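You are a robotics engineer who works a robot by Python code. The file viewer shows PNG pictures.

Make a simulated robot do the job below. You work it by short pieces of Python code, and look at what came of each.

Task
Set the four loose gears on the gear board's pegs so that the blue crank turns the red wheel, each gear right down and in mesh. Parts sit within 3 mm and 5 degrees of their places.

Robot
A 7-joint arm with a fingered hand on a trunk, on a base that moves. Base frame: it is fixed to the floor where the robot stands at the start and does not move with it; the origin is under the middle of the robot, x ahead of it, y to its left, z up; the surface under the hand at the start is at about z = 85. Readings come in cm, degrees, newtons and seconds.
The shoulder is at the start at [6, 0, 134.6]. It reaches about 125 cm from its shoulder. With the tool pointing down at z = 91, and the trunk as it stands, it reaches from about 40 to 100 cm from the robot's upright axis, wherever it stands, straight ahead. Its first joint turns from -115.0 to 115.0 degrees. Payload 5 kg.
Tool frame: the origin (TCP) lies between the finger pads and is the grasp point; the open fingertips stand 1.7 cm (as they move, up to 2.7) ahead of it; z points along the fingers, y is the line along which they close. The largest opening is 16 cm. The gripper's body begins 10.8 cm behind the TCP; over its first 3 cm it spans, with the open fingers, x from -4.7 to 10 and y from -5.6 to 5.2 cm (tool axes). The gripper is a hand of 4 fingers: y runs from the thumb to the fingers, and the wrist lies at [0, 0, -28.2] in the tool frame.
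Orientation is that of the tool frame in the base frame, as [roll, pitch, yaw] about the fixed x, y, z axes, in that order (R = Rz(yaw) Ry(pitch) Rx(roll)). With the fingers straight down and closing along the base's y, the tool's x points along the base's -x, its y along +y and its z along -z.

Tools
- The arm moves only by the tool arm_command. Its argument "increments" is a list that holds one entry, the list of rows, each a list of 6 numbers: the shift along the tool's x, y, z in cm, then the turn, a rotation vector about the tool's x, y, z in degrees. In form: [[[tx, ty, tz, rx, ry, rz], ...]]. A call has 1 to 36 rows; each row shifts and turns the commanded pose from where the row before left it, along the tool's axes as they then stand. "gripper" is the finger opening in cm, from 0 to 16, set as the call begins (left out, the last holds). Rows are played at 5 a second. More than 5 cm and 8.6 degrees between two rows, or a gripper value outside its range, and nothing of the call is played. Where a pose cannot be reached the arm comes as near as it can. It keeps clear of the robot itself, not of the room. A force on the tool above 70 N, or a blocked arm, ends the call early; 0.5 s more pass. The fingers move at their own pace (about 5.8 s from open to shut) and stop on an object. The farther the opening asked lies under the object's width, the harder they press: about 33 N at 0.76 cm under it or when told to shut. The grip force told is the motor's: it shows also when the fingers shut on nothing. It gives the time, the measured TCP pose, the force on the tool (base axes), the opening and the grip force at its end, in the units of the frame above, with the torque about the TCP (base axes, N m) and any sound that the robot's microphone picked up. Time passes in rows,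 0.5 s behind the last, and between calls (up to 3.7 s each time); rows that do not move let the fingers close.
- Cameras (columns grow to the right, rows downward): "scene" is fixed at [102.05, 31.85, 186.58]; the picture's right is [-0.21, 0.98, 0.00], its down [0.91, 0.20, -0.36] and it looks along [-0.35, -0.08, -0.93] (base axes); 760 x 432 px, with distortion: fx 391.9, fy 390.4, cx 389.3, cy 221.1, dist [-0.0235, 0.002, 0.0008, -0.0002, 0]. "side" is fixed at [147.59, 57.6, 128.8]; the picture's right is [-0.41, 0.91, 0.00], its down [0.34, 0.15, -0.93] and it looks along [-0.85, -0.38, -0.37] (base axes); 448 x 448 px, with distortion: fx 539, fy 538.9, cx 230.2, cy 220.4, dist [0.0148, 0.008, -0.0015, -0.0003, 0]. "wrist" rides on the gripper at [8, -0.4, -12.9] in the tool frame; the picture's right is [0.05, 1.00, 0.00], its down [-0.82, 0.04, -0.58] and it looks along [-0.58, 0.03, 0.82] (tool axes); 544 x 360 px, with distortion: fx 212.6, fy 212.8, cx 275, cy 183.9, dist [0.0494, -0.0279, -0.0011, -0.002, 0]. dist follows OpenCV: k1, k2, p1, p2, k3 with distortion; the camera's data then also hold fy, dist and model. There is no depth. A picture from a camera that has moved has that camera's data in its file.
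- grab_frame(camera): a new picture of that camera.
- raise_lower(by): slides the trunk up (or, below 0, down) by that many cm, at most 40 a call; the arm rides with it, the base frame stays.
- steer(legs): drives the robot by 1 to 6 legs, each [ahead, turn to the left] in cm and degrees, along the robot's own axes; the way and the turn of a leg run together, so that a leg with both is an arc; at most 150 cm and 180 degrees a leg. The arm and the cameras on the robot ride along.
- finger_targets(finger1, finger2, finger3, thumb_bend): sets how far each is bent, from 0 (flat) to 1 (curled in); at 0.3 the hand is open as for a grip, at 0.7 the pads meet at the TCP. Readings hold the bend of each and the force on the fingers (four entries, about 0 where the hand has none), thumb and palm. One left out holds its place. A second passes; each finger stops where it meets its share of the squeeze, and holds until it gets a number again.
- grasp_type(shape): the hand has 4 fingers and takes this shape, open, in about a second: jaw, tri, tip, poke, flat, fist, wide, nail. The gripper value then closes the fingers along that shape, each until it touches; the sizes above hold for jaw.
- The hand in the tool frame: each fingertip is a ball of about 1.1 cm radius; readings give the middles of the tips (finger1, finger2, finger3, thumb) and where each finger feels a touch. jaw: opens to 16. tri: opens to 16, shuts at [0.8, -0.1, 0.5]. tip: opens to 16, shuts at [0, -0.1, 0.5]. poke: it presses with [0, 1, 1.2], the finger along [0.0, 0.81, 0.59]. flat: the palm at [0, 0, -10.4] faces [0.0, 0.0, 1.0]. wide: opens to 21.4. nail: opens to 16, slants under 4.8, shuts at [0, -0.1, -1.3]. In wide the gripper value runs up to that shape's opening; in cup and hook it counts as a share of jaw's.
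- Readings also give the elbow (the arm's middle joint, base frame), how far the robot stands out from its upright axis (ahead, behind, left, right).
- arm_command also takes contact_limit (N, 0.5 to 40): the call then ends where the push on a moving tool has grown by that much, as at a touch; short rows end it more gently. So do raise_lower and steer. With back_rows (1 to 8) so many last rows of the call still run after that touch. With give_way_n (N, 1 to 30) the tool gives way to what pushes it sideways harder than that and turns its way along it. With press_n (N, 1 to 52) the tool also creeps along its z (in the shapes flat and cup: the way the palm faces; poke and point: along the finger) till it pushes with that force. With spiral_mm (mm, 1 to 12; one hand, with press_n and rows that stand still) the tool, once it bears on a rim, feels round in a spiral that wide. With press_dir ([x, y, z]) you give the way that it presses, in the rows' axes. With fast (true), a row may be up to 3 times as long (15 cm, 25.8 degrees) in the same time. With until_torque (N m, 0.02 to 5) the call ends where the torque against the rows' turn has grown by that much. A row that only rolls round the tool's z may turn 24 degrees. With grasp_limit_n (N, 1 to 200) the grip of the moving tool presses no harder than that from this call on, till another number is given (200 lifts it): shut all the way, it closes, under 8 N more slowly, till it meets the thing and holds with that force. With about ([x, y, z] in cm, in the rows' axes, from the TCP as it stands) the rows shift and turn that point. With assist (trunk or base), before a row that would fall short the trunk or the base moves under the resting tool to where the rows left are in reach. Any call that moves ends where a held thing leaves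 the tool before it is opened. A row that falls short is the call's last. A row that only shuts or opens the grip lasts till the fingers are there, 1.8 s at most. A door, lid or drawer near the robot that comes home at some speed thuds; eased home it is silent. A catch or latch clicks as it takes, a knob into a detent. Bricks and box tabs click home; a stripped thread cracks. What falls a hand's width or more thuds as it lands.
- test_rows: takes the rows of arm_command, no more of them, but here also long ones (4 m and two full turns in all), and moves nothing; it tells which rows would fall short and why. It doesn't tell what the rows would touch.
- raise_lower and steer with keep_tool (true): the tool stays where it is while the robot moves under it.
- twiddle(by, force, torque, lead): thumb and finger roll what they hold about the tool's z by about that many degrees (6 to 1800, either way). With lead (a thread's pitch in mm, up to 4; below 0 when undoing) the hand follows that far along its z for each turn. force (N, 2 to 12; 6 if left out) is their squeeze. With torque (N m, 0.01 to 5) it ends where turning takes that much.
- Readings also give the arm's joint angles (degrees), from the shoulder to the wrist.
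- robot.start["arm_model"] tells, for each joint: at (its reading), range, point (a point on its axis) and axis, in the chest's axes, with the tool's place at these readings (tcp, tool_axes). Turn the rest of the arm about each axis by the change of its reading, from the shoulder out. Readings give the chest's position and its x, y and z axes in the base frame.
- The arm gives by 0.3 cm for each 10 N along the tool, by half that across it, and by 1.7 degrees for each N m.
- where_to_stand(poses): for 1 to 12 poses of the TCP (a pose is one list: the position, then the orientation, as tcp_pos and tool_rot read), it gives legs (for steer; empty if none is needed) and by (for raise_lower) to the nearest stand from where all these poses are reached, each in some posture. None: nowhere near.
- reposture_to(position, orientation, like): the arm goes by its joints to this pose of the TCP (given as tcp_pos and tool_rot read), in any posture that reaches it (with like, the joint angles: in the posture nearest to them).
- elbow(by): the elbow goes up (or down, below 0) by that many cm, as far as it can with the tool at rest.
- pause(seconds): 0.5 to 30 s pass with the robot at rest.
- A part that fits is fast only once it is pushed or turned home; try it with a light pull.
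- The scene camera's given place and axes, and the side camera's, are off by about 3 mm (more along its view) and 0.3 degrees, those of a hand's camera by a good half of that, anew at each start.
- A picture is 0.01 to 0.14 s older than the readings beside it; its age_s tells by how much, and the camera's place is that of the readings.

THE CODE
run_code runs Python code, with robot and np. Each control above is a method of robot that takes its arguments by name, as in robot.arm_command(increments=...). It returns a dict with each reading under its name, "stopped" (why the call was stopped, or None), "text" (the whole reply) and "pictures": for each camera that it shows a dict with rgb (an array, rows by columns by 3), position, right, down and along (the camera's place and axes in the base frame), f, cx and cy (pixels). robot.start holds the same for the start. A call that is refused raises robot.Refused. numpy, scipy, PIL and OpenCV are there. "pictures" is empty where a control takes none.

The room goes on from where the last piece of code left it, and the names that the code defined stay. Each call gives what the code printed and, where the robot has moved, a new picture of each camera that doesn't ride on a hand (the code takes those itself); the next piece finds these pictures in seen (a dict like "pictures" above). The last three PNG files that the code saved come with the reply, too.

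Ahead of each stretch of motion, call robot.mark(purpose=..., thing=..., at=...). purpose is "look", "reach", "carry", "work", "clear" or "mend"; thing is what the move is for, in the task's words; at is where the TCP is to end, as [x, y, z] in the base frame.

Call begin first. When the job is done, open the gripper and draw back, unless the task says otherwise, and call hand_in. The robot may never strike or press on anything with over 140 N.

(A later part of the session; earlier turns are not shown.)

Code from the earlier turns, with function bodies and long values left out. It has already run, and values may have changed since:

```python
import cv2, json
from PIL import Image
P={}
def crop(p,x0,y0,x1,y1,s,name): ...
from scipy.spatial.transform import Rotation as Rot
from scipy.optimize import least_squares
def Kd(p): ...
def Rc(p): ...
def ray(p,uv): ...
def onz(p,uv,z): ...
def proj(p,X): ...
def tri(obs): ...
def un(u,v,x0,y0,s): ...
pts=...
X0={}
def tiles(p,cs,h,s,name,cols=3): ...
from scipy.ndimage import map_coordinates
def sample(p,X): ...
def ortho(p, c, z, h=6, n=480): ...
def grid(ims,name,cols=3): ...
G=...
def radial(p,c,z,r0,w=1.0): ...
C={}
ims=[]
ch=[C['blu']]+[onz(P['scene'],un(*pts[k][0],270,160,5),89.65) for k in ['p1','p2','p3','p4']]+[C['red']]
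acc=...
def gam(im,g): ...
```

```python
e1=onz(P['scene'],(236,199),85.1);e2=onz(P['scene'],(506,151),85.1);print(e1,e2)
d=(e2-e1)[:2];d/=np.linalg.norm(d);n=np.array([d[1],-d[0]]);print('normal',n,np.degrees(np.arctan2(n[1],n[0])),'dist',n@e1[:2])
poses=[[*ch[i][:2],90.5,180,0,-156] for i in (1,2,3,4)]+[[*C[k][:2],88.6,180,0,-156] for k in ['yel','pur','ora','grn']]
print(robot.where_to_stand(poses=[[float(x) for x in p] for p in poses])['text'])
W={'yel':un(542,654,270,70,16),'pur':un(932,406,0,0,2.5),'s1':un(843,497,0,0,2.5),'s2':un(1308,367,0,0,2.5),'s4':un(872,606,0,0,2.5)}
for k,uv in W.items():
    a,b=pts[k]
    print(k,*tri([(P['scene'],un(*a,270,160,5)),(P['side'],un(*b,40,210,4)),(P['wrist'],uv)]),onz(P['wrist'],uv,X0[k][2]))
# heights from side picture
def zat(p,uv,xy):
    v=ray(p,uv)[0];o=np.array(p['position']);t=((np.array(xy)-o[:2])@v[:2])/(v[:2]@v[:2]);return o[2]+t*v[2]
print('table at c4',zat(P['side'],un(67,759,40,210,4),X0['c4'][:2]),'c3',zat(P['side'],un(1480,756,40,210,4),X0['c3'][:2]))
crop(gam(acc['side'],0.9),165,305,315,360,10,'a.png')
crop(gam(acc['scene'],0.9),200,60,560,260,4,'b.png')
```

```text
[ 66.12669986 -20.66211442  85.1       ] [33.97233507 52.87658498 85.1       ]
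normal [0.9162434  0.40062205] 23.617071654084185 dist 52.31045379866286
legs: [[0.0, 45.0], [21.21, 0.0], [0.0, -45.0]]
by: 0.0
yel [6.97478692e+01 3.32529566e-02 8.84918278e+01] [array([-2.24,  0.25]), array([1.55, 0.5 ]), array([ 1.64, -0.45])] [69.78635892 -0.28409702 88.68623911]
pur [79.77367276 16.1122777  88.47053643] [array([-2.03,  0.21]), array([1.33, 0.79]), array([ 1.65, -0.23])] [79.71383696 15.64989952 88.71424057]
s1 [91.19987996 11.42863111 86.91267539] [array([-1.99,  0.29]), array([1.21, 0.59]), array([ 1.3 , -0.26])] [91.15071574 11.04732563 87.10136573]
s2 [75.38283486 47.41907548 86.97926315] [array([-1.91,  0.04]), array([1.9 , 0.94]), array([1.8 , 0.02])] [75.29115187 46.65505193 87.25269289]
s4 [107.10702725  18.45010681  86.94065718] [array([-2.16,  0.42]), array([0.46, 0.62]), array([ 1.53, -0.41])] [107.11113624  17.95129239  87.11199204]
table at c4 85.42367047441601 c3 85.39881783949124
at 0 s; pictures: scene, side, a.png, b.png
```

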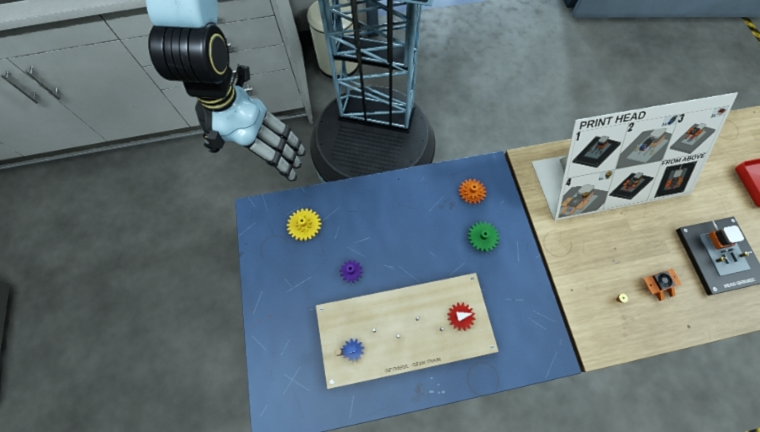

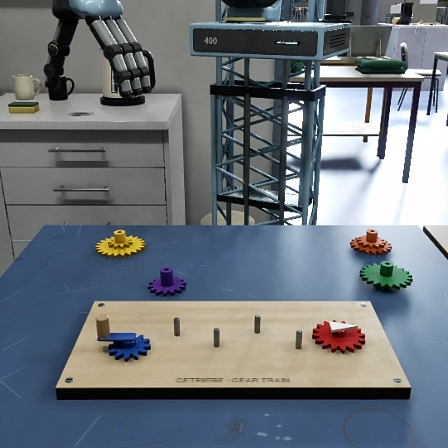

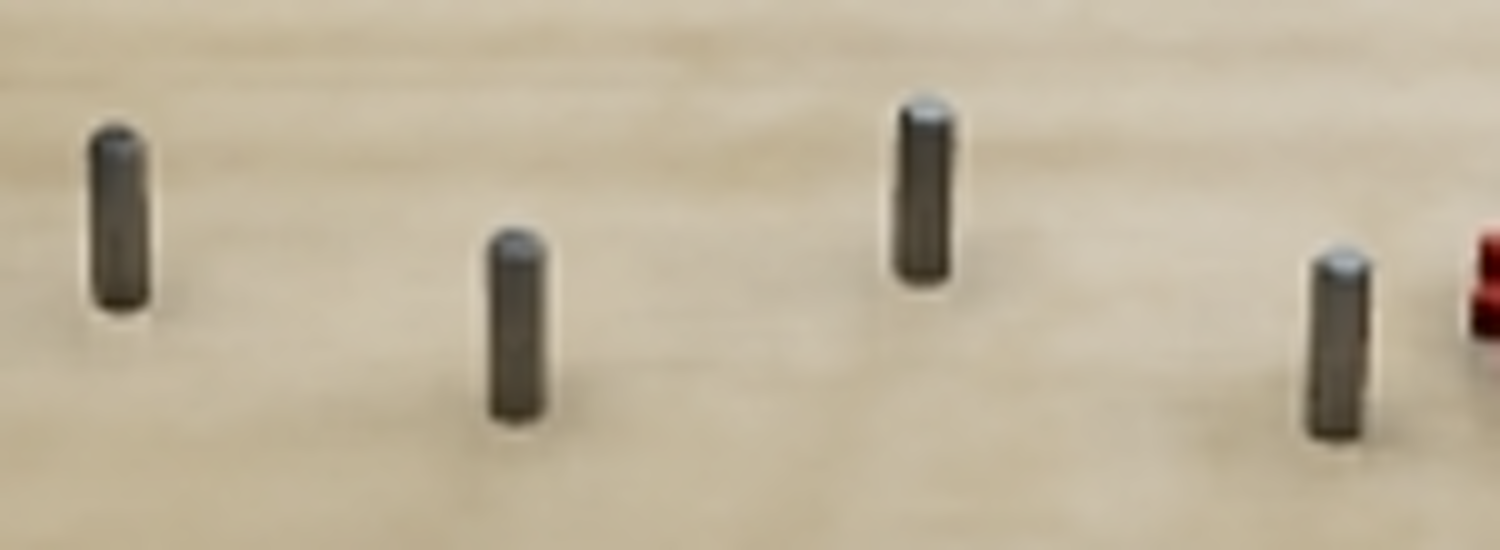

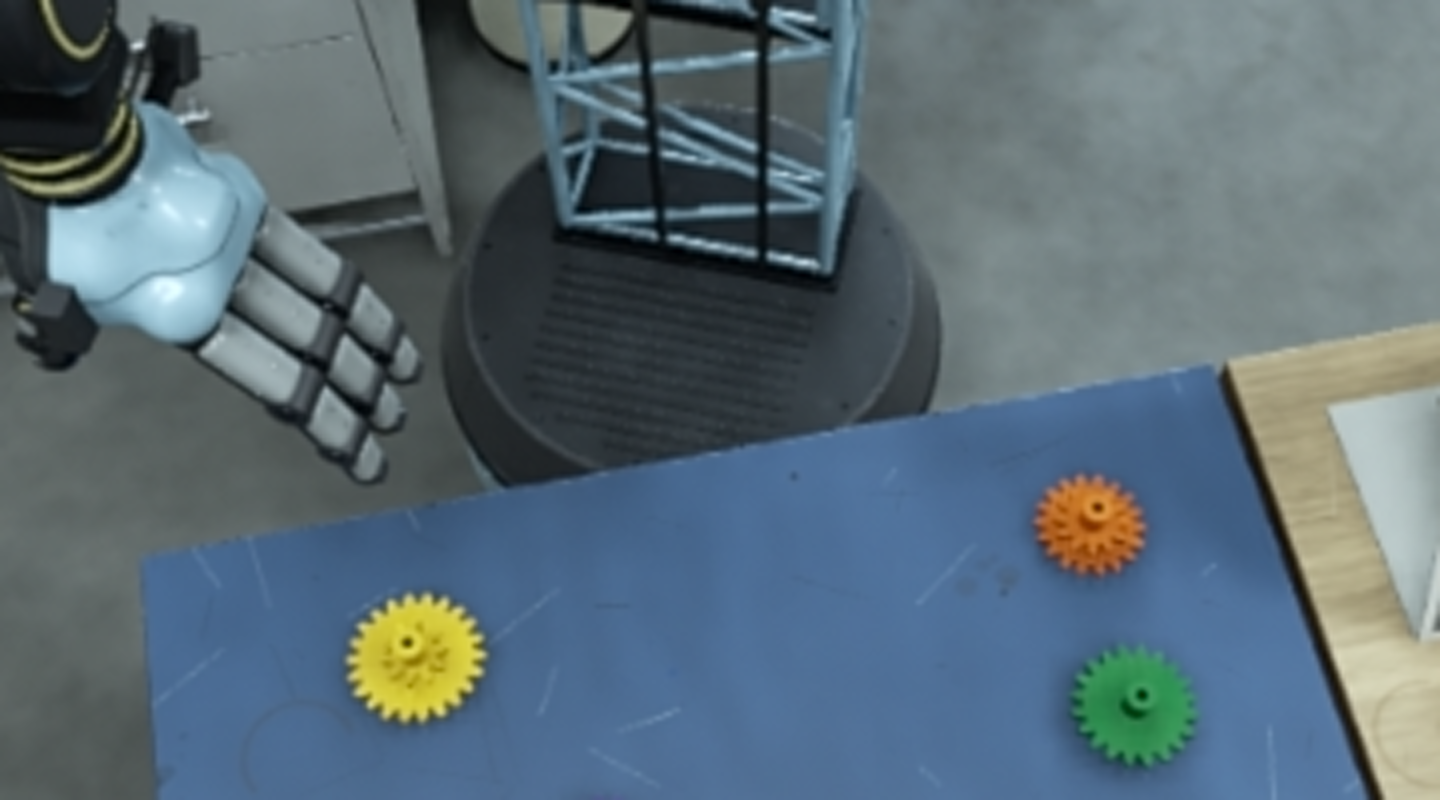

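```python
def show(r,keys=('stopped','time','tcp_pos','tool_rot','contact_force','torque','finger_gap','grasp_force','fingertips','finger forces','joint angles')):
    print({k:r.get(k) for k in keys})
WP=[dict(P['wrist'],tcp=robot.start['tcp_pos'],rot=robot.start['tool_rot'])]
def wshot(n=3):
    rs=[robot.grab_frame(camera='wrist') for i in range(n)]
    p=dict(rs[-1]['pictures']['wrist']);p['rgb']=np.mean([np.asarray(r['pictures']['wrist']['rgb']).astype(float) for r in rs],0)
    p['tcp']=rs[-1].get('tcp_pos',last['tcp_pos']);p['rot']=rs[-1].get('tool_rot',last['tool_rot'])
    WP.append(p);return p
robot.mark(purpose='reach',thing='purple gear',at=[76.2,15.6,115.4])
last=robot.steer(legs=[[11,17]]);print(last['text'])
last=robot.grasp_type(shape='tip');print(last['text'])
p=wshot();crop(p,0,0,544,360,2.5,'c.png');print({k:v for k,v in p.items() if k!='rgb'})
```

```text
time: 1.7
tcp_pos: [76.2, 15.71, 115.31]
tool_rot: [179.9, 0.0, -162.9]
contact_force: [0.0, -0.6, -0.9]
torque: [0.02, 0.0, 0.0]
finger_gap: 16.0
grasp_force: 0.1
shape: jaw
bend: [0.3, 0.3, 0.3, 0.3]
finger forces: [0.1, 0.0, 0.0, 0.1, 0.0, 0.1]
fingertips: [[2.94, 9.01, 0.5], [-0.09, 8.98, 0.59], [-3.0, 9.0, 0.62], [0.02, -9.2, 0.4]]
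joint angles: [21.7, 30.4, 20.5, 111.1, -15.6, 41.1, -82.0]
elbow: [45.26, 2.3, 175.77]
trunk travel left (down, up): [-70.1, 28.9]
robot x, y, heading: [11.01, 1.63, 17.1]
stands out: [72.6, 31.0, 35.0, 35.0]
chest position: [10.76, 1.71, 134.51]
chest axes: [[0.956, 0.2935, -0.0002], [-0.2935, 0.956, -0.0002], [0.0002, 0.0003, 1.0]]
time: 2.6
tcp_pos: [76.16, 15.66, 115.33]
tool_rot: [179.8, 0.0, -162.9]
contact_force: [-0.3, -0.1, -0.1]
torque: [-0.03, -0.01, -0.01]
finger_gap: 16.0
grasp_force: 0.1
shape: tip
bend: [0.02, 0.3, 0.02, 0.26]
finger forces: [0.0, 0.1, 0.0, 0.1, 0.0, 0.0]
fingertips: [[3.05, 12.27, -1.36], [-0.09, 8.98, 0.59], [-3.0, 12.32, -1.25], [0.07, -9.32, 0.39]]
joint angles: [21.8, 30.4, 20.5, 111.2, -15.5, 41.1, -82.1]
elbow: [45.26, 2.3, 175.77]
trunk travel left (down, up): [-70.1, 28.9]
robot x, y, heading: [10.98, 1.62, 17.1]
stands out: [72.5, 31.0, 35.0, 35.0]
chest position: [10.72, 1.67, 134.51]
chest axes: [[0.956, 0.2932, -0.0001], [-0.2932, 0.956, 0.0], [0.0001, 0.0, 1.0]]
{'position': array([ 68.56,  12.92, 128.28]), 'right': array([-3.416e-01,  9.398e-01,  1.000e-04]), 'down': array([0.7675, 0.2789, 0.5772]), 'along': array([ 0.5425,  0.1973, -0.8166]), 'f': 212.6, 'cx': 275.0, 'cy': 183.9, 'fy': 212.8, 'dist': array([ 0.0494, -0.0279, -0.0011, -0.002 ,  0.    ]), 'model': 'radial', 'age_s': 0.039, 'tcp': [76.16, 15.66, 115.33], 'rot': [179.8, 0.0, -162.9]}
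at 3 s; pictures: scene, side, c.png
```

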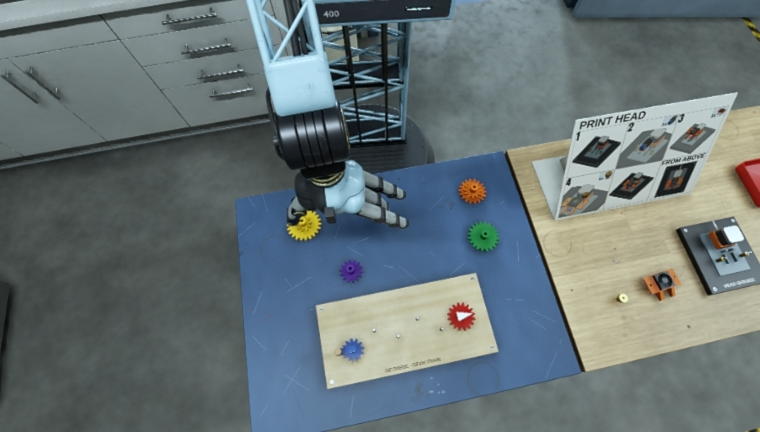

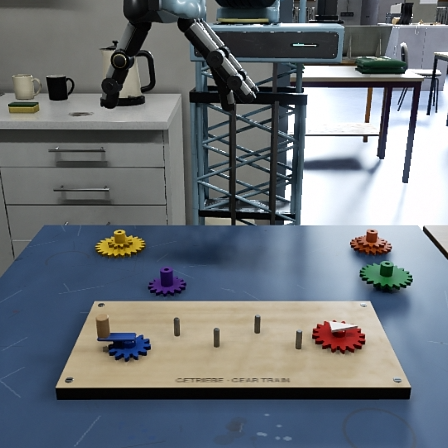

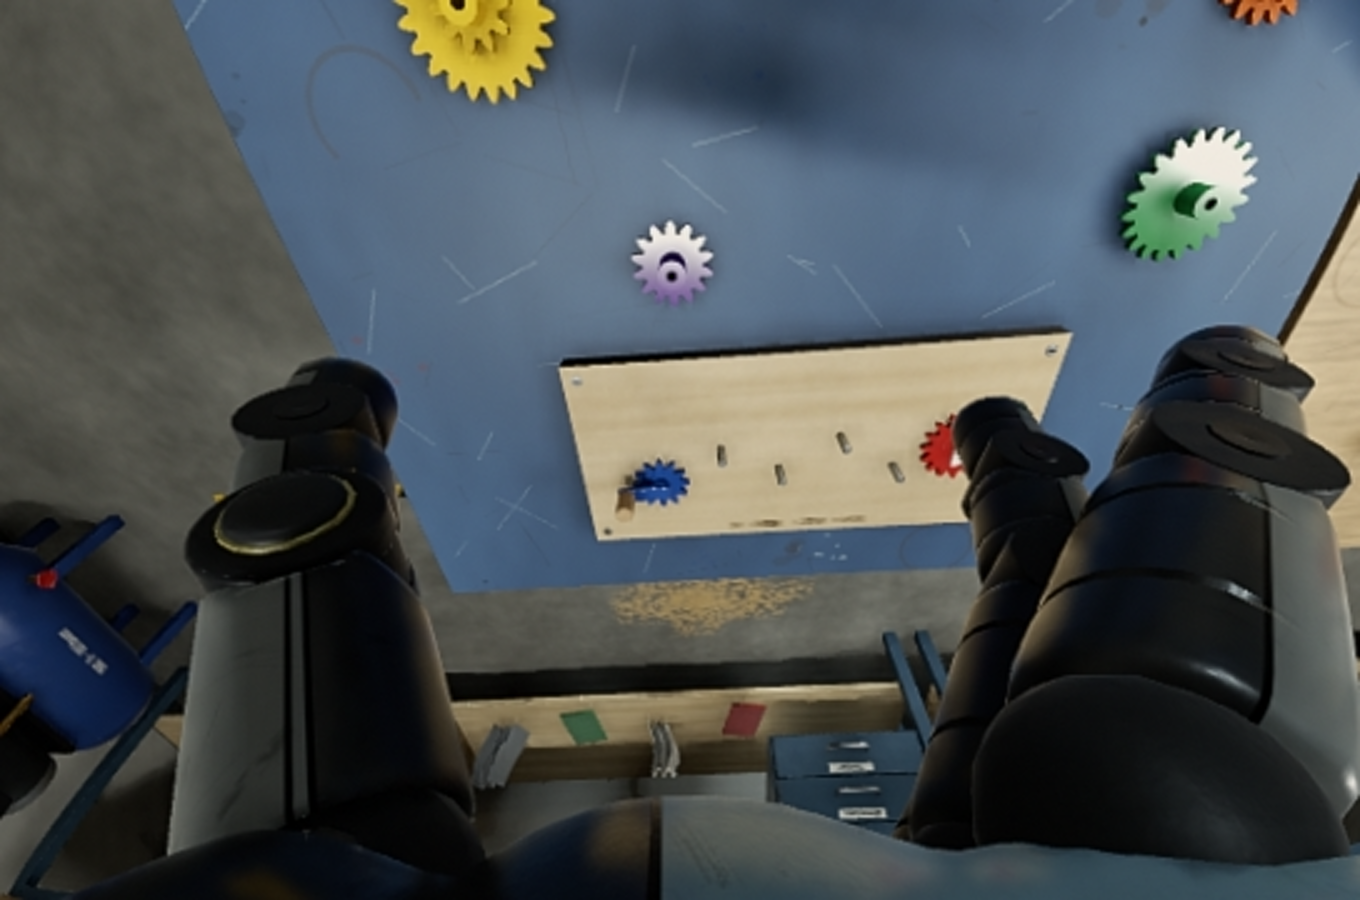

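```python
from scipy.spatial.transform import Slerp
from scipy.interpolate import PchipInterpolator
def Rm(rot): return Rot.from_euler('xyz',rot,degrees=True)
def Ryaw(y): return Rm([180,0,y])
def mkrows(poses,cur=None):
    cur=cur or last
    p=np.array(cur['tcp_pos'],float);R=Rm(cur['tool_rot']);rows=[]
    for q,S in poses:
        rows.append([float(x) for x in np.r_[R.inv().apply(np.array(q)-p),(R.inv()*S).as_rotvec(degrees=True)]]);p=np.array(q,float);R=S
    return rows
def path(wps,R1,step=3.5,nmin=2,rfrac=(0,1),cur=None):
    cur=cur or last
    Pw=np.array([cur['tcp_pos']]+[list(w) for w in wps],float);R0=Rm(cur['tool_rot'])
    if not isinstance(R1,Rot): R1=Ryaw(R1)
    s=np.r_[0,np.cumsum(np.maximum(np.linalg.norm(np.diff(Pw,axis=0),axis=1),1e-6))];L=s[-1]
    f=PchipInterpolator(s/L,Pw);sl=Slerp([0,1],Rot.concatenate([R0,R1]))
    ang=np.degrees((R0.inv()*R1).magnitude())
    n=int(max(nmin,np.ceil(1.5*L/step),np.ceil(1.5*ang/7/(rfrac[1]-rfrac[0]))))
    t=np.arange(1,n+1)/n;u=3*t**2-2*t**3
    return [(f(x),sl(np.clip((x-rfrac[0])/(rfrac[1]-rfrac[0]),0,1))) for x in u]
LOG=[]
def go(wps,R1,step=4.5,nmin=2,rfrac=(0,1),still=0,**kw):
    global last
    rows=mkrows(path(wps,R1,step,nmin,rfrac))+[[0]*6]*still
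    last=robot.arm_command(increments=[rows],**kw);LOG.append(last);show(last);return last
def darkc(p,uv,r=3):
    g=np.asarray(p['rgb']).astype(float).max(-1);u,v=uv
    for i in range(5):
        yy,xx=np.mgrid[-r:r+.01:.25,-r:r+.01:.25];m=xx**2+yy**2<=r*r
        s=map_coordinates(g,[v+yy,u+xx],order=1,mode='nearest');lo=s[m].min();hi=np.percentile(s[m],70)
        w=np.clip((lo+hi)/2-s,0,None)*m;u+=(w*xx).sum()/w.sum();v+=(w*yy).sum()/w.sum()
    return np.array([u,v])
uv=darkc(WP[1],un(671,275,0,0,2.5));print(uv,onz(WP[1],uv,88.5))
robot.mark(purpose='reach',thing='purple gear',at=[79.8,15.8,94.5])
go([[79.8,15.8,94.5]],-163,nmin=18,gripper=4.6)
p=wshot();crop(p,0,0,544,360,2.5,'c.png');print(last['text'])
```

```text
[268.18108524 110.10315794] [79.87821983 15.7201957  88.5       ]
{'stopped': None, 'time': 6.6, 'tcp_pos': [79.72, 15.8, 94.5], 'tool_rot': [179.9, 0.0, -162.9], 'contact_force': [-0.4, 0.3, 0.0], 'torque': [-0.01, 0.0, 0.0], 'finger_gap': 4.63, 'grasp_force': 0.1, 'fingertips': [[3.02, 12.42, -1.52], [0.05, 3.31, 0.61], [-2.98, 12.53, -1.43], [-0.02, -3.6, 0.48]], 'finger forces': [0.0, 0.0, 0.1, 0.0, 0.1, 0.0], 'joint angles': [15.9, 51.5, 12.8, 104.8, -22.9, 26.3, -77.1]}
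time: 6.6
tcp_pos: [79.72, 15.8, 94.5]
tool_rot: [179.9, 0.0, -162.9]
contact_force: [-0.4, 0.3, 0.0]
torque: [-0.01, 0.0, 0.0]
finger_gap: 4.63
grasp_force: 0.1
shape: tip
bend: [0.01, 0.59, 0.01, 0.58]
finger forces: [0.0, 0.0, 0.1, 0.0, 0.1, 0.0]
fingertips: [[3.02, 12.42, -1.52], [0.05, 3.31, 0.61], [-2.98, 12.53, -1.43], [-0.02, -3.6, 0.48]]
joint angles: [15.9, 51.5, 12.8, 104.8, -22.9, 26.3, -77.1]
elbow: [58.26, 4.98, 162.29]
joints allow a turn about the tool's z of: [320.0, -130.0]
trunk travel left (down, up): [-70.1, 28.9]
robot x, y, heading: [10.98, 1.62, 17.1]
stands out: [76.3, 31.0, 35.0, 35.0]
chest position: [10.74, 1.68, 134.51]
chest axes: [[0.956, 0.2932, -0.0002], [-0.2932, 0.956, -0.0001], [0.0002, 0.0002, 1.0]]
at 7 s; pictures: scene, side, c.png
```

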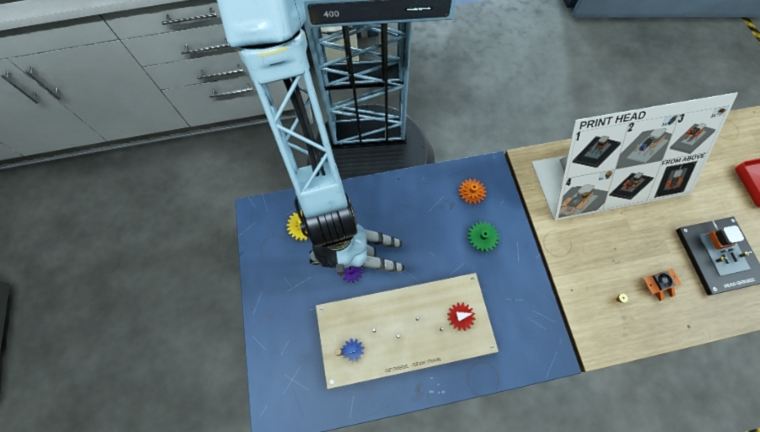

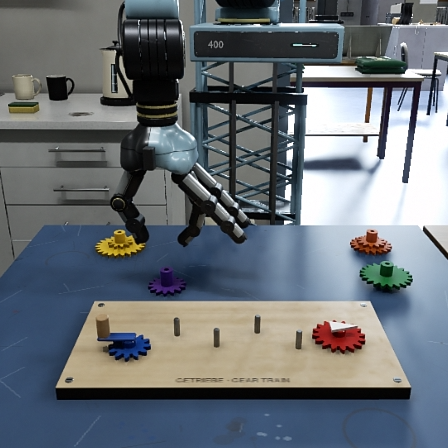

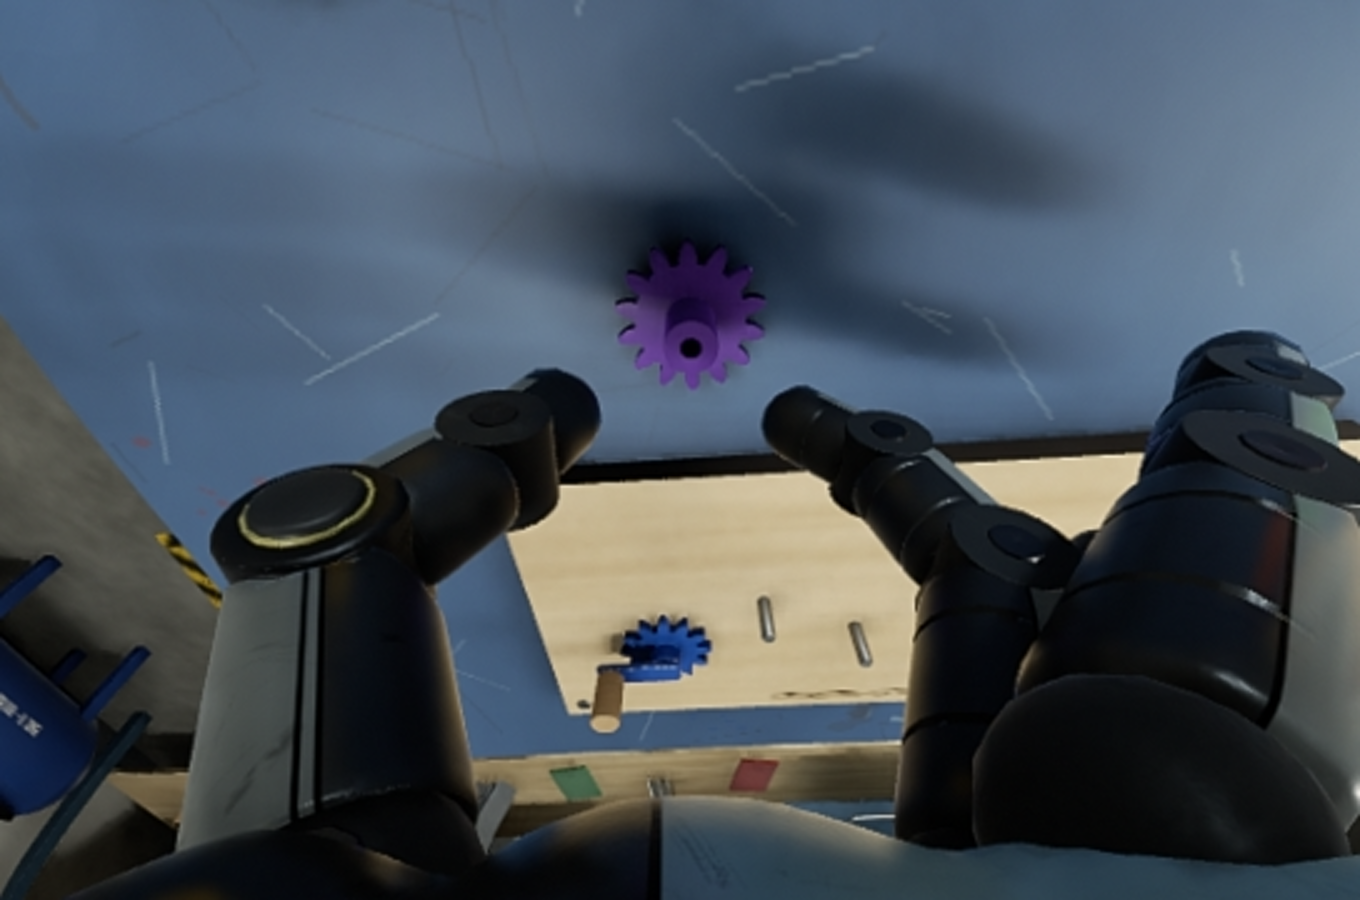

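```python
P['scene']=dict(P['scene'],rgb=acc['scene']);P['side']=dict(P['side'],rgb=acc['side']);WP[0]['rgb']=acc['wrist']
OBS=[]  # (cam, name, uv, sigma)
for k,(a,b) in pts.items():
    ua,ub=un(*a,270,160,5),un(*b,40,210,4)
    if k in('yel','pur','ora','grn'): ua=darkc(P['scene'],ua,2.5)
    OBS+= [('scene',k,ua,.3),('side',k,ub,.35)]
def addw(i,d,s=2.5,x0=0,y0=0,sig=.4):
    for k,uv in d.items(): OBS.append((i,k,un(*uv,x0,y0,s),sig))
OBS+=[(0,'yel',darkc(WP[0],W['yel'],3.5),.15),(0,'pur',darkc(WP[0],W['pur'],3),.15),(1,'pur',darkc(WP[1],un(671,275,0,0,2.5),3.5),.15),(1,'grn',darkc(WP[1],un(1211,204,0,0,2.5),3.5),.2),(2,'pur',darkc(WP[2],un(690,347,0,0,2.5),7),.15)]
addw(0,{'s1':(843,497),'s2':(1308,367),'s4':(872,606),'c2':(1328,348),'c4':(864,614),'c1':(826,490),'tA':(933,300),'tB':(991,270),'tC':(908,317),'tD':(965,338),'tE':(739,460),'tF':(799,420),'tG':(729,435)},sig=.5)
addw(1,{'s1':(577,382),'s2':(1051,350),'s4':(607,531),'c2':(1072,332),'c4':(597,541),'c1':(559,367),'tA':(692,146),'tB':(757,128),'tC':(663,159),'tD':(726,212),'tE':(459,302),'tF':(537,262),'tG':(443,257),'handle':(625,514)},sig=.5)
addw(2,{'s4':(584,705),'c4':(569,715),'tA':(736,90),'tB':(874,47),'tC':(674,119),'tD':(796,224),'tE':(305,383),'tF':(438,315),'tG':(264,305),'handle':(605,722)},sig=.5)
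def adj(p,d):
    R=Rc(p);R2=Rot.from_rotvec(d[3:6],degrees=True).as_matrix()@R
    q=dict(p);q['position']=np.array(p['position'])+d[:3]@R;q['right'],q['down'],q['along']=R2;return q
LM={}
def getc(c):
    if isinstance(c,str): return P[c]
    return WP[c]
CAL={'scene':np.zeros(6),'side':np.zeros(6),'wrist':np.zeros(6)};PER={}
def zgroup(k):
    if k[0]=='t' and len(k)==2: return 'table'
    if k[0] in 'scb' and len(k)==2: return 'board'
    if k[0]=='p' and len(k)==2: return 'peg'
    if k in('yel','pur','ora','grn'): return 'hub'
ZG={'table':85.1,'board':86.9,'peg':89.5,'hub':88.5}
def BA(verbose=True):
    names=sorted({o[1] for o in OBS});ws=sorted({o[0] for o in OBS if not isinstance(o[0],str)})
    for k in names:
        if k not in LM:
            ob=[(getc(o[0]),o[2]) for o in OBS if o[1]==k]
            LM[k]=onz(*ob[0],ZG[zgroup(k)]) if zgroup(k) else tri(ob)[0]
    x0=np.r_[CAL['scene'],CAL['side'],CAL['wrist'],list(ZG.values()),np.zeros(6*len(ws)),np.ravel([LM[k] for k in names])]
    by={}
    for o in OBS: by.setdefault(o[0],[]).append(o)
    def unp(x):
        return dict(zip(['scene','side','wrist'],x[:18].reshape(3,6))),dict(zip(ZG,x[18:22])),dict(zip(ws,x[22:22+6*len(ws)].reshape(-1,6))),dict(zip(names,x[22+6*len(ws):].reshape(-1,3)))
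    def res(x,pr=False):
        cal,zg,per,lm=unp(x);r=[cal['scene']/[.3,.3,.5,.3,.3,.3],cal['side']/[.3,.3,.5,.3,.3,.3],cal['wrist']/[.17,.17,.25,.17,.17,.17]]
        r+=[per[w]/[.03,.03,.03,.04,.04,.04] for w in ws]
        for c,os in by.items():
            q=adj(P[c],cal[c]) if isinstance(c,str) else adj(WP[c],cal['wrist']+per[c])
            e=proj(q,[lm[o[1]] for o in os]).reshape(-1,2)-np.array([o[2] for o in os])
            if pr: print(c,'rms',np.sqrt((e**2).mean()).round(2),{o[1]:x.round(1).tolist() for o,x in zip(os,e) if abs(x).max()>2*o[3]})
            r.append((e/np.array([o[3] for o in os])[:,None]).ravel())
        r.append([(lm[k][2]-zg[zgroup(k)])/.01 for k in names if zgroup(k)])
        for i in '1234':
            if 'b'+i in lm and 'p'+i in lm: r.append((lm['b'+i]-lm['p'+i])[:2]/.005)
        return np.concatenate(r)
    s=least_squares(res,x0,loss='soft_l1',f_scale=2);cal,zg,per,lm=unp(s.x);CAL.update(cal);ZG.update(zg);PER.update(per);LM.update(lm)
    sd=unp(np.sqrt(np.diag(np.linalg.inv(s.jac.T@s.jac))))
    if verbose:
        res(s.x,True)
        for k in cal: print(k,cal[k].round(2),sd[0][k].round(2))
        print({k:round(float(v),2) for k,v in zg.items()})
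        for k in ['yel','pur','ora','grn','p1','p2','p3','p4','handle']: print(k,lm[k].round(2),sd[3][k].round(2))
np.set_printoptions(suppress=True)
BA()
def cw(i=-1):
    i=i%len(WP);return adj(WP[i],CAL['wrist']+PER.get(i,0))
def totool(p,X): return Rm(p['rot']).inv().apply(np.array(X)-p['tcp'])
def fromtool(p,x): return Rm(p['rot']).apply(x)+p['tcp']
def overlay(p,curves,x0,y0,x1,y1,s,name,g=.7):
    im=cv2.resize(gam(np.asarray(p['rgb']).astype(float),g)[y0:y1,x0:x1],None,fx=s,fy=s,interpolation=cv2.INTER_CUBIC)
    for Xs in curves:
        for u,v in proj(p,Xs).reshape(-1,2): cv2.circle(im,(int(round(((u-x0+.5)*s-.5)*8)),int(round(((v-y0+.5)*s-.5)*8))),12,(0,255,255),-1,cv2.LINE_AA,3)
    if name: Image.fromarray(im).save(name)
    return im
def circ(c,r,n=40):
    t=np.arange(n)/n*2*np.pi;return np.array(c)+r*np.c_[np.cos(t),np.sin(t),0*t]
def ball(p,c,r,n=50):
    v=c-p['position'];d=np.linalg.norm(v);v/=d;a=np.cross(v,[0,0,1.]);a/=np.linalg.norm(a);b=np.cross(v,a);t=np.arange(n)/n*2*np.pi
    return c+r*d/np.sqrt(d*d-r*r)*(np.outer(np.cos(t),a)+np.outer(np.sin(t),b))
q=cw(2)
overlay(q,[ball(q,fromtool(q,[0,3.35,.6]),1.1),ball(q,fromtool(q,[0,-3.6,.45]),1.3),circ(LM['pur'],1.1),circ(LM['pur'],.45),circ([*LM['pur'][:2],ZG['table']+.6],3.2,80)],190,85,360,200,8,'a.png',.5)
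```

```text
scene rms 0.14 {}
side rms 0.14 {}
0 rms 0.33 {}
1 rms 0.28 {}
2 rms 0.23 {}
scene [-0.11 -0.18 -0.15  0.02  0.23  0.18] [0.25 0.26 0.26 0.16 0.14 0.12]
side [-0.12 -0.08 -0.19 -0.01 -0.27  0.03] [0.21 0.21 0.27 0.1  0.11 0.07]
wrist [ 0.12 -0.07  0.07  0.02 -0.37 -0.01] [0.14 0.14 0.18 0.09 0.1  0.1 ]
{'table': 85.33, 'board': 87.05, 'peg': 89.57, 'hub': 88.68}
yel [69.71  0.06 88.68] [0.16 0.14 0.21]
pur [79.64 16.11 88.67] [0.16 0.14 0.21]
ora [49.58 44.   88.68] [0.19 0.17 0.21]
grn [62.76 48.8  88.68] [0.15 0.16 0.21]
p1 [93.4  25.72 89.57] [0.18 0.15 0.21]
p2 [93.48 31.69 89.57] [0.18 0.16 0.21]
p3 [88.31 35.42 89.57] [0.17 0.16 0.21]
p4 [89.56 41.69 89.57] [0.18 0.16 0.21]
handle [100.14  18.78  91.91] [0.19 0.16 0.2 ]
at 7 s; pictures: a.png
```

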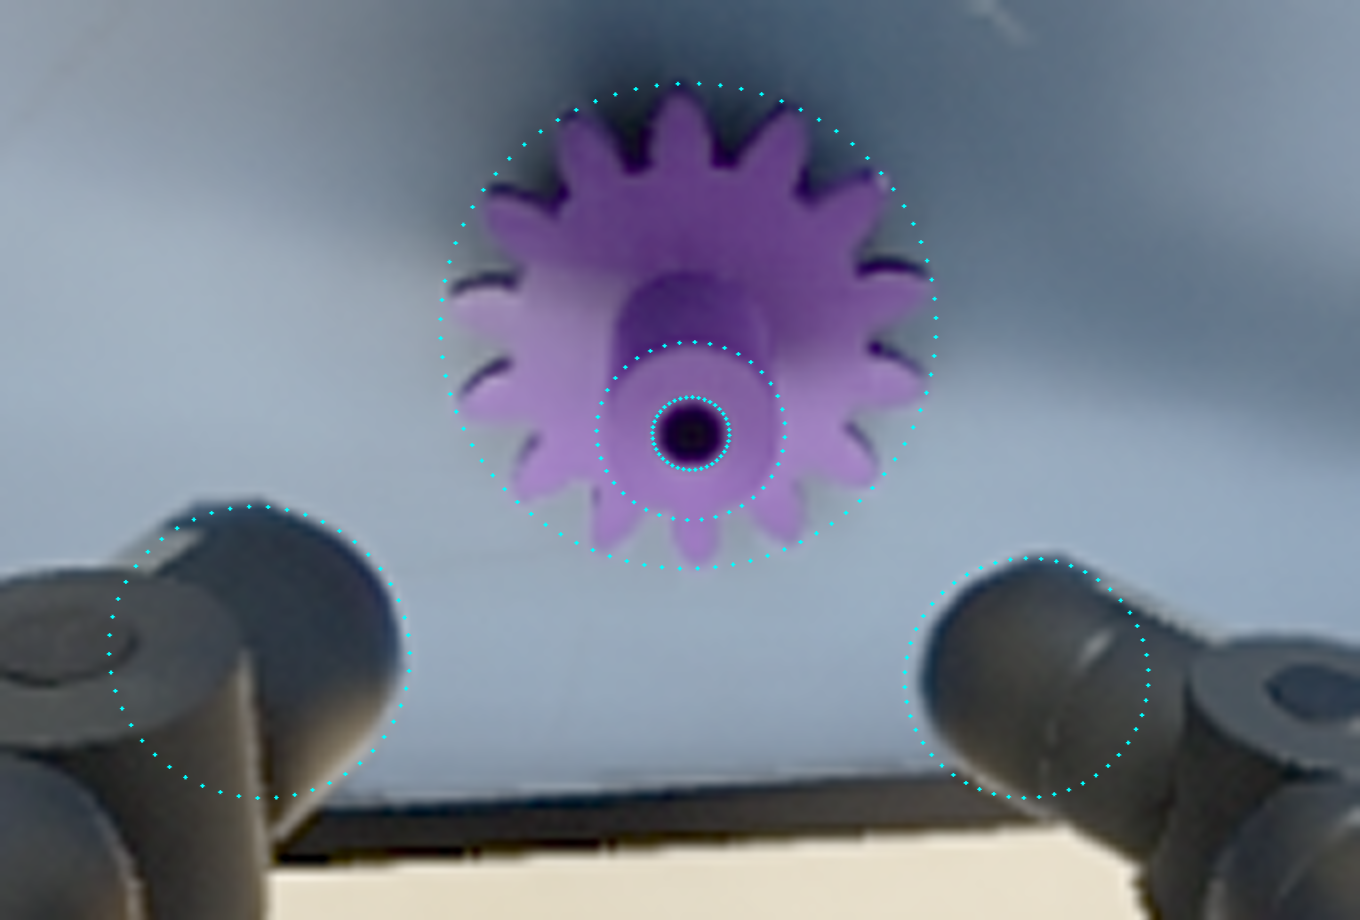

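```python
t=[*LM['pur'][:2],88.15]
robot.mark(purpose='reach',thing='purple gear',at=[float(x) for x in t])
go([t],-162.9,nmin=5,gripper=3.4)
p=wshot();a=overlay(cw(),[circ(LM['pur'],1.0),circ(LM['pur'],.42)],200,85,360,205,6,None,.5)
last=robot.arm_command(increments=[[[0]*6]*3],gripper=0,grasp_limit_n=18);show(last)
p=wshot();b=overlay(cw(),[circ(LM['pur'],1.0),circ(LM['pur'],.42)],200,85,360,205,6,None,.5)
grid([a,b],'a.png',2)
def fshot(c,n=3):
    rs=[robot.grab_frame(camera=c)['pictures'][c] for i in range(n)]
    return adj(dict(rs[0],rgb=np.mean([np.asarray(r['rgb']).astype(float) for r in rs],0)),CAL[c])
crop(gam(fshot('side')['rgb'],.7),120,230,220,305,10,'b.png')
```

```text
{'stopped': None, 'time': 8.0, 'tcp_pos': [79.61, 15.87, 88.16], 'tool_rot': [179.9, 0.0, -163.0], 'contact_force': [-0.9, -0.2, 0.3], 'torque': [0.0, 0.02, 0.01], 'finger_gap': 3.35, 'grasp_force': 0.1, 'fingertips': [[3.02, 12.42, -1.52], [0.06, 2.71, 0.66], [-2.98, 12.53, -1.43], [-0.08, -2.92, 0.42]], 'finger forces': [0.0, 0.0, 0.0, 0.1, 0.0, 0.0], 'joint angles': [14.0, 57.7, 10.6, 102.5, -24.3, 22.0, -75.6]}
{'stopped': None, 'time': 9.9, 'tcp_pos': [79.63, 15.86, 88.12], 'tool_rot': [-179.6, -0.1, -163.0], 'contact_force': [0.3, 0.5, -1.0], 'torque': [0.02, -0.02, 0.0], 'finger_gap': 1.58, 'grasp_force': 17.4, 'fingertips': [[3.02, 10.5, 0.03], [0.0, 1.64, 0.57], [-3.01, 10.47, 0.02], [0.02, -1.94, 0.38]], 'finger forces': [0.0, 14.9, 0.0, 0.0, 14.3, 0.0], 'joint angles': [13.4, 57.7, 10.1, 102.5, -24.4, 22.1, -75.1]}
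at 10 s; pictures: scene, side, a.png, b.png
```

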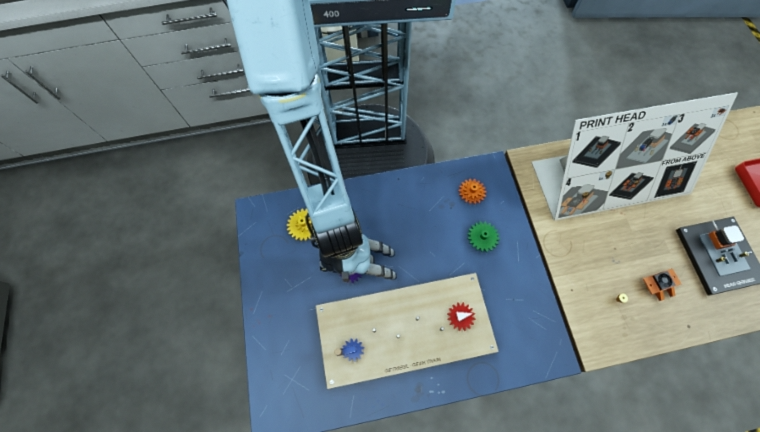

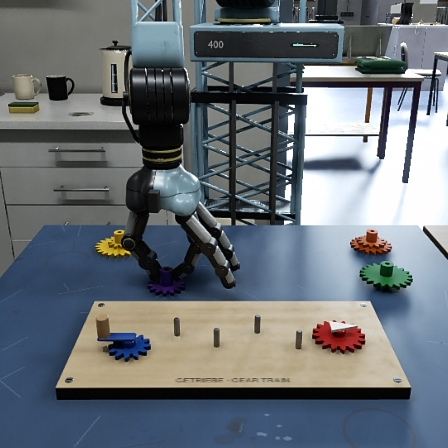

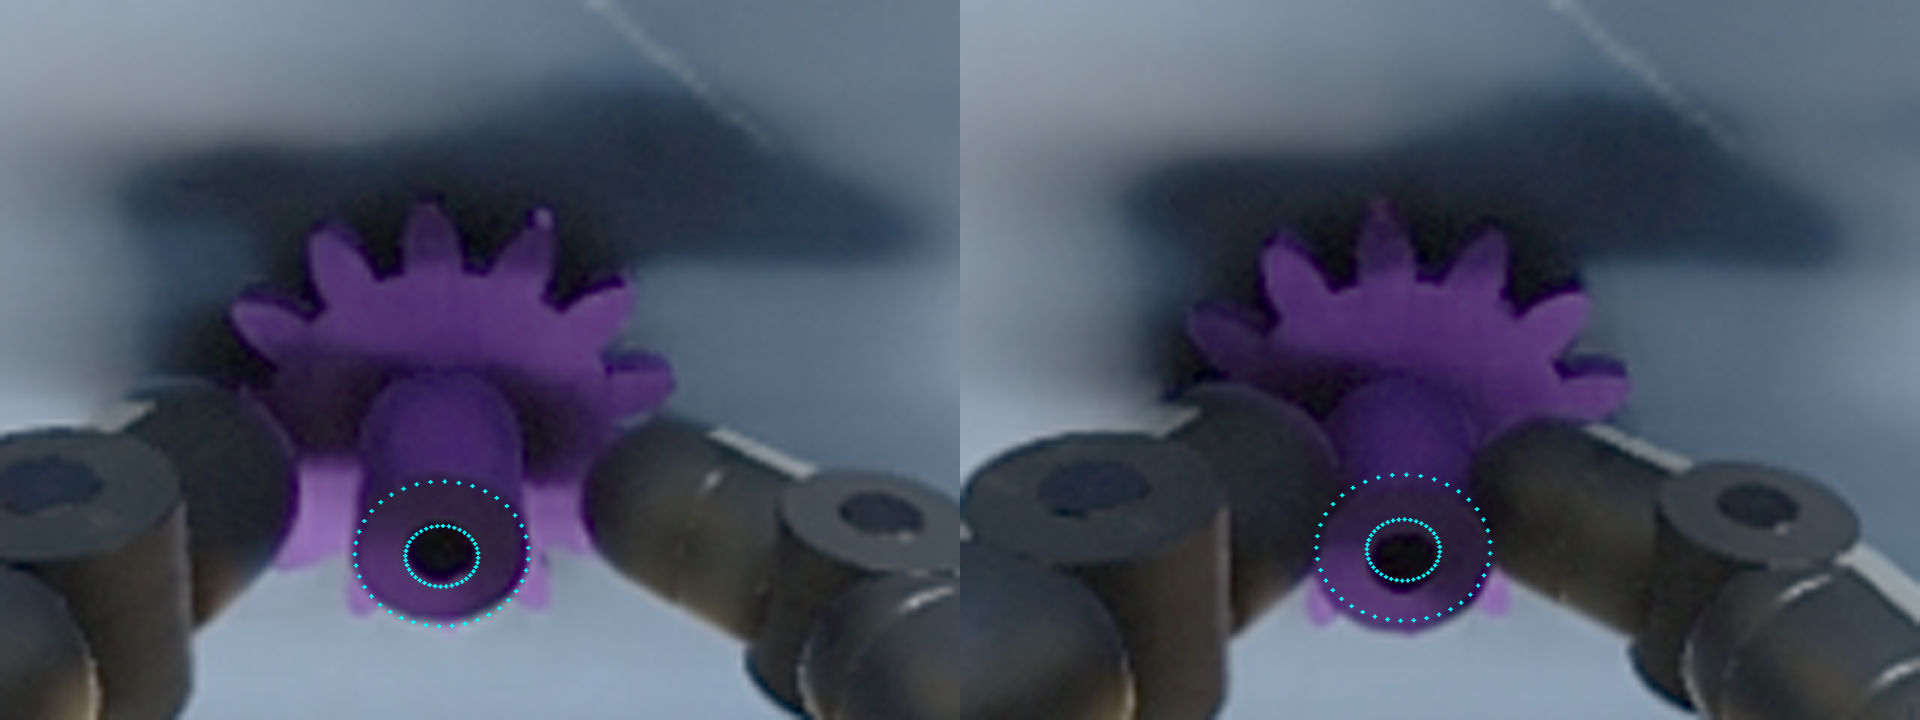

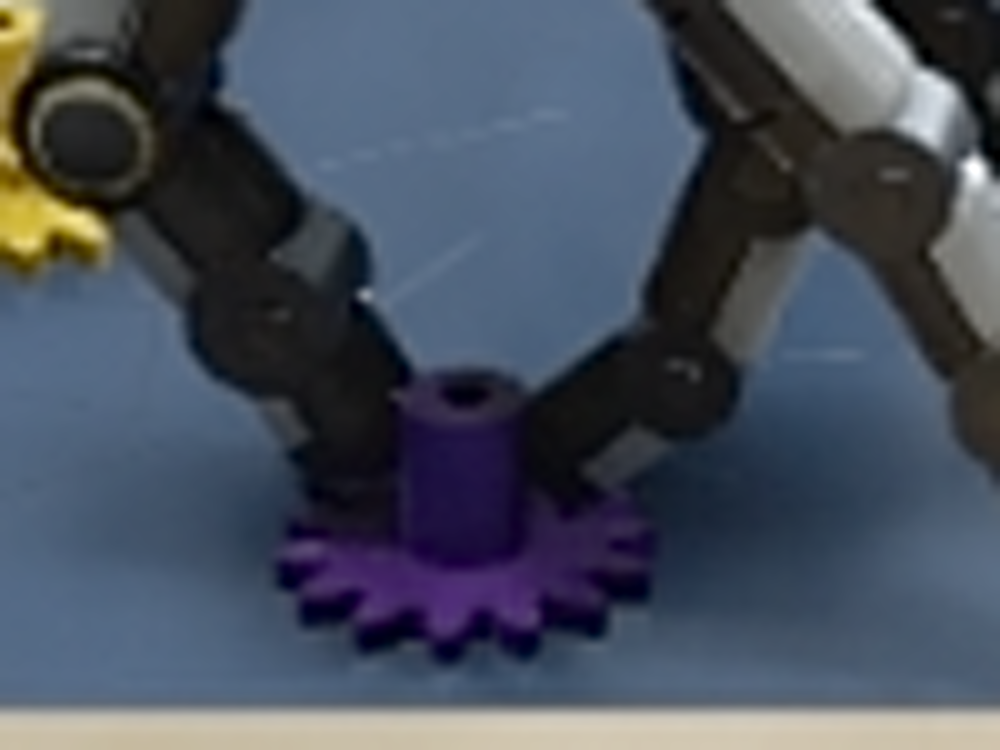

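```python
from scipy.ndimage import gaussian_filter
OBS.append((3,'pur',darkc(WP[3],un(442,556,200,85,6),9),.2))
print(OBS[-1],proj(cw(3),LM['pur']))
M=.4
PROF=np.array([[-.5,.37],[-.2,.35],[0,.285],[.2,.195],[.38,.08]])
def teeth(N,z,ph=0):
    # points and outward normals of the top face outline in the gear frame
    R=N*M/2;pt=[];nn=[]
    for dr in(-.32,-.15,0.02,.17,.3):
        w=np.interp(dr,*PROF.T);dw=(np.interp(dr+.02,*PROF.T)-np.interp(dr-.02,*PROF.T))/.04
        for s in(1,-1): pt.append([R+dr,s*w]);nn.append([-dw,s])
    pt.append([R+PROF[-1,0],0]);nn.append([1,0])
    a=np.pi/N;pt.append([(R-.48)*np.cos(a),(R-.48)*np.sin(a)]);nn.append([np.cos(a),np.sin(a)])
    pt=np.array(pt);nn=np.array(nn,float);nn/=np.linalg.norm(nn,axis=1)[:,None];A=[];B=[]
    for i in range(N):
        t=np.radians(ph)+2*np.pi*i/N;Q=np.array([[np.cos(t),np.sin(t)],[-np.sin(t),np.cos(t)]]);A.append(pt@Q);B.append(nn@Q)
    A=np.vstack(A);B=np.vstack(B);return np.c_[A,np.full(len(A),z)],np.c_[B,np.zeros(len(B))]
def ring(r,z,n=36):
    c=circ([0,0,0],1,n);return c*r+[0,0,z],c
def gpose(x): return Rot.from_rotvec([x[3],x[4],0],degrees=True)*Rot.from_euler('z',x[5],degrees=True)
def lum(p,sg=.5):
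    im=np.asarray(p['rgb']).astype(float);return gaussian_filter(im@[.3,.55,.15],sg)
def edges(p,L,Xw,Nw,w):
    u=proj(p,Xw);Tw=np.cross(Nw,[0,0,1.]);t=proj(p,Xw+.01*Tw)-u;t/=np.linalg.norm(t,axis=1)[:,None];n=np.c_[t[:,1],-t[:,0]]
    n*=np.sign(((proj(p,Xw+.01*Nw)-u)*n).sum(1))[:,None]
    s=np.arange(-w-.5,w+.51,.125);U=u[:,None]+s[None,:,None]*n[:,None]
    I=map_coordinates(L,[U[...,1],U[...,0]],order=3,mode='nearest');g=abs(I[:,8:]-I[:,:-8]);ss=s[4:-4]
    j=(g*np.exp(-.5*(ss/(w*1.0))**2)).argmax(1)
    for it in range(8):
        i=np.arange(len(j));jm=np.clip(j-1,0,len(ss)-1);jp=np.clip(j+1,0,len(ss)-1);j=np.where(g[i,jp]>g[i,j],jp,np.where(g[i,jm]>g[i,j],jm,j))
    gm=g[np.arange(len(j)),j];H,Wd=L.shape
    ok=(j>0)&(j<len(ss)-1)&(gm>1.2+.04*I.mean(1))&(u[:,0]>2)&(u[:,1]>2)&(u[:,0]<Wd-3)&(u[:,1]<H-3)
    return u+ss[j][:,None]*n,n,ok
def gfit(views,x0,sig,ws=(3,2,1.5,1.2,1.2),pr=True):
    # views: (picture, points, normals, mask function or None); x = centre of the underside, tilt x, tilt y, phase
    x0=np.array(x0,float);x=x0.copy();Ls=[lum(v[0]) for v in views]
    for w in ws:
        D=[]
        for (p,A,B,mk),L in zip(views,Ls):
            R=gpose(x);Xw=R.apply(A)+x[:3];e,n,ok=edges(p,L,Xw,R.apply(B),w if 'tcp' in p else min(w,1.2))
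            if mk is not None: ok&=mk(p,Xw,x)
            D.append((p,A[ok],e[ok],n[ok]))
        def res(y): return np.concatenate([((proj(p,gpose(y).apply(A)+y[:3])-e)*n).sum(1)/.3 for p,A,e,n in D]+[(y-x0)/sig*.5]*4)
        s=least_squares(res,x,loss='cauchy',f_scale=1.5);x=s.x
    if pr: print(x.round(2),'sd',np.sqrt(np.diag(np.linalg.pinv(s.jac.T@s.jac))).round(2),'n',[len(d[1]) for d in D],'med',(np.median(abs(s.fun))*.3).round(2))
    return x
HH=3.35
def cat(*l): return np.vstack([a for a,b in l]),np.vstack([b for a,b in l])
def segd(o,X,a,b):
    # least distance of the sight lines o->X from the segment a-b
    best=np.full(len(X),9e9);v=X-o;Ln=np.linalg.norm(v,axis=1);v=v/Ln[:,None]
    for t in np.linspace(0,1,25):
        c=a+(b-a)*t-o;s=np.clip(v@c,0,Ln);best=np.minimum(best,np.linalg.norm(c-v*s[:,None],axis=1))
    return best
def vis(hand=None,gap=1.6):
    def f(p,X,x):
        o=np.array(p['position']);ax=gpose(x).apply([0,0,1]);h=(X-x[:3])@ax;top=h>HH-.05
        ok=top|(segd(o,X,x[:3]+ax*.6,x[:3]+ax*HH)>1.08)
        H=hand or (p if 'tcp' in p else None)
        if H is not None:
            g=gap/2
            for a,b,r in(([0,g+1,.6],[0,g+4,-1.8],1.25),([0,g+4,-1.8],[0,g+5,-5],1.5),([0,-g-1.2,.4],[0,-g-3.3,-2.4],1.45),([0,-g-3.3,-2.4],[0,-g-5,-6],1.8),([3,10.5,0],[3,4,-10],1.6),([-3,10.5,0],[-3,4,-10],1.6)):
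                ok&=(segd(o,X,fromtool(H,a),fromtool(H,b))>r)|(top&(np.linalg.norm(X-x[:3]-ax*HH,axis=1)<.5)&('tcp' in p))
        return ok
    return f
MOD={'pur':cat(teeth(14,.6),ring(1.0,HH),ring(.42,HH))}
def draw(p,mod,x,h,s,g=.55):
    c=proj(p,x[:3]+[0,0,1.3]).round().astype(int);H,Wd=p['rgb'].shape[:2];c=np.clip(c,h,[Wd-h,H-h])
    return overlay(p,[gpose(x).apply(mod[0])+x[:3]],c[0]-h,c[1]-h,c[0]+h,c[1]+h,s,None,g)
x0=[*LM['pur'][:2],ZG['table'],0,0,-3.4];ims=[]
for i,gp in((2,4.6),(3,3.35),(4,1.6)):
    x=gfit([(cw(i),*MOD['pur'],vis(gap=gp))],x0,[.3,.3,.3,3,3,5]);ims.append(draw(cw(i),MOD['pur'],x,45,7))
xp=x
grid(ims,'a.png')
S0={c:adj(P[c],CAL[c]) for c in('scene','side')}
GX={};ims=[]
for k,N,ph in(('red',16,.9),('blu',12,-7.1)):
    MOD[k]=teeth(N,.6);c=onz(S0['scene'],proj(P['scene'],C[k]),ZG['board']+.6)
    GX[k]=gfit([(S0['scene'],*MOD[k],None),(S0['side'],*MOD[k],None)],[*c[:2],ZG['board'],0,0,ph],[.3,.3,.1,.01,.01,5])
    ims+=[draw(S0['scene'],MOD[k],GX[k],20,14,.8),draw(S0['side'],MOD[k],GX[k],35,8,.8)]
grid(ims,'b.png',2)
ch=[GX['blu']]+[LM[k] for k in['p1','p2','p3','p4']]+[GX['red']];print([np.linalg.norm(a[:2]-b[:2]).round(2) for a,b in zip(ch,ch[1:])])
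```

```text
(3, 'pur', array([273.32309824, 175.83176745]), 0.2) [273.13886087 177.28951995]
[79.73 16.15 85.19  0.35 -0.53 -3.32] sd [0.02 0.01 0.04 0.17 0.18 0.09] n [209] med 0.17
[79.71 16.12 85.18  0.2  -0.49 -3.27] sd [0.01 0.01 0.03 0.16 0.19 0.11] n [154] med 0.18
[79.89 16.07 85.3  -1.79 -0.98 -2.53] sd [0.01 0.01 0.03 0.17 0.22 0.12] n [141] med 0.16
[85.4  46.   87.15  0.   -0.    1.39] sd [0.01 0.01 0.01 0.01 0.01 0.09] n [190, 170] med 0.17
[98.87 21.71 87.13  0.    0.   -6.28] sd [0.01 0.01 0.01 0.01 0.01 0.16] n [124, 115] med 0.17
[np.float64(6.78), np.float64(5.98), np.float64(6.37), np.float64(6.4), np.float64(5.99)]
at 10 s; pictures: a.png, b.png
```

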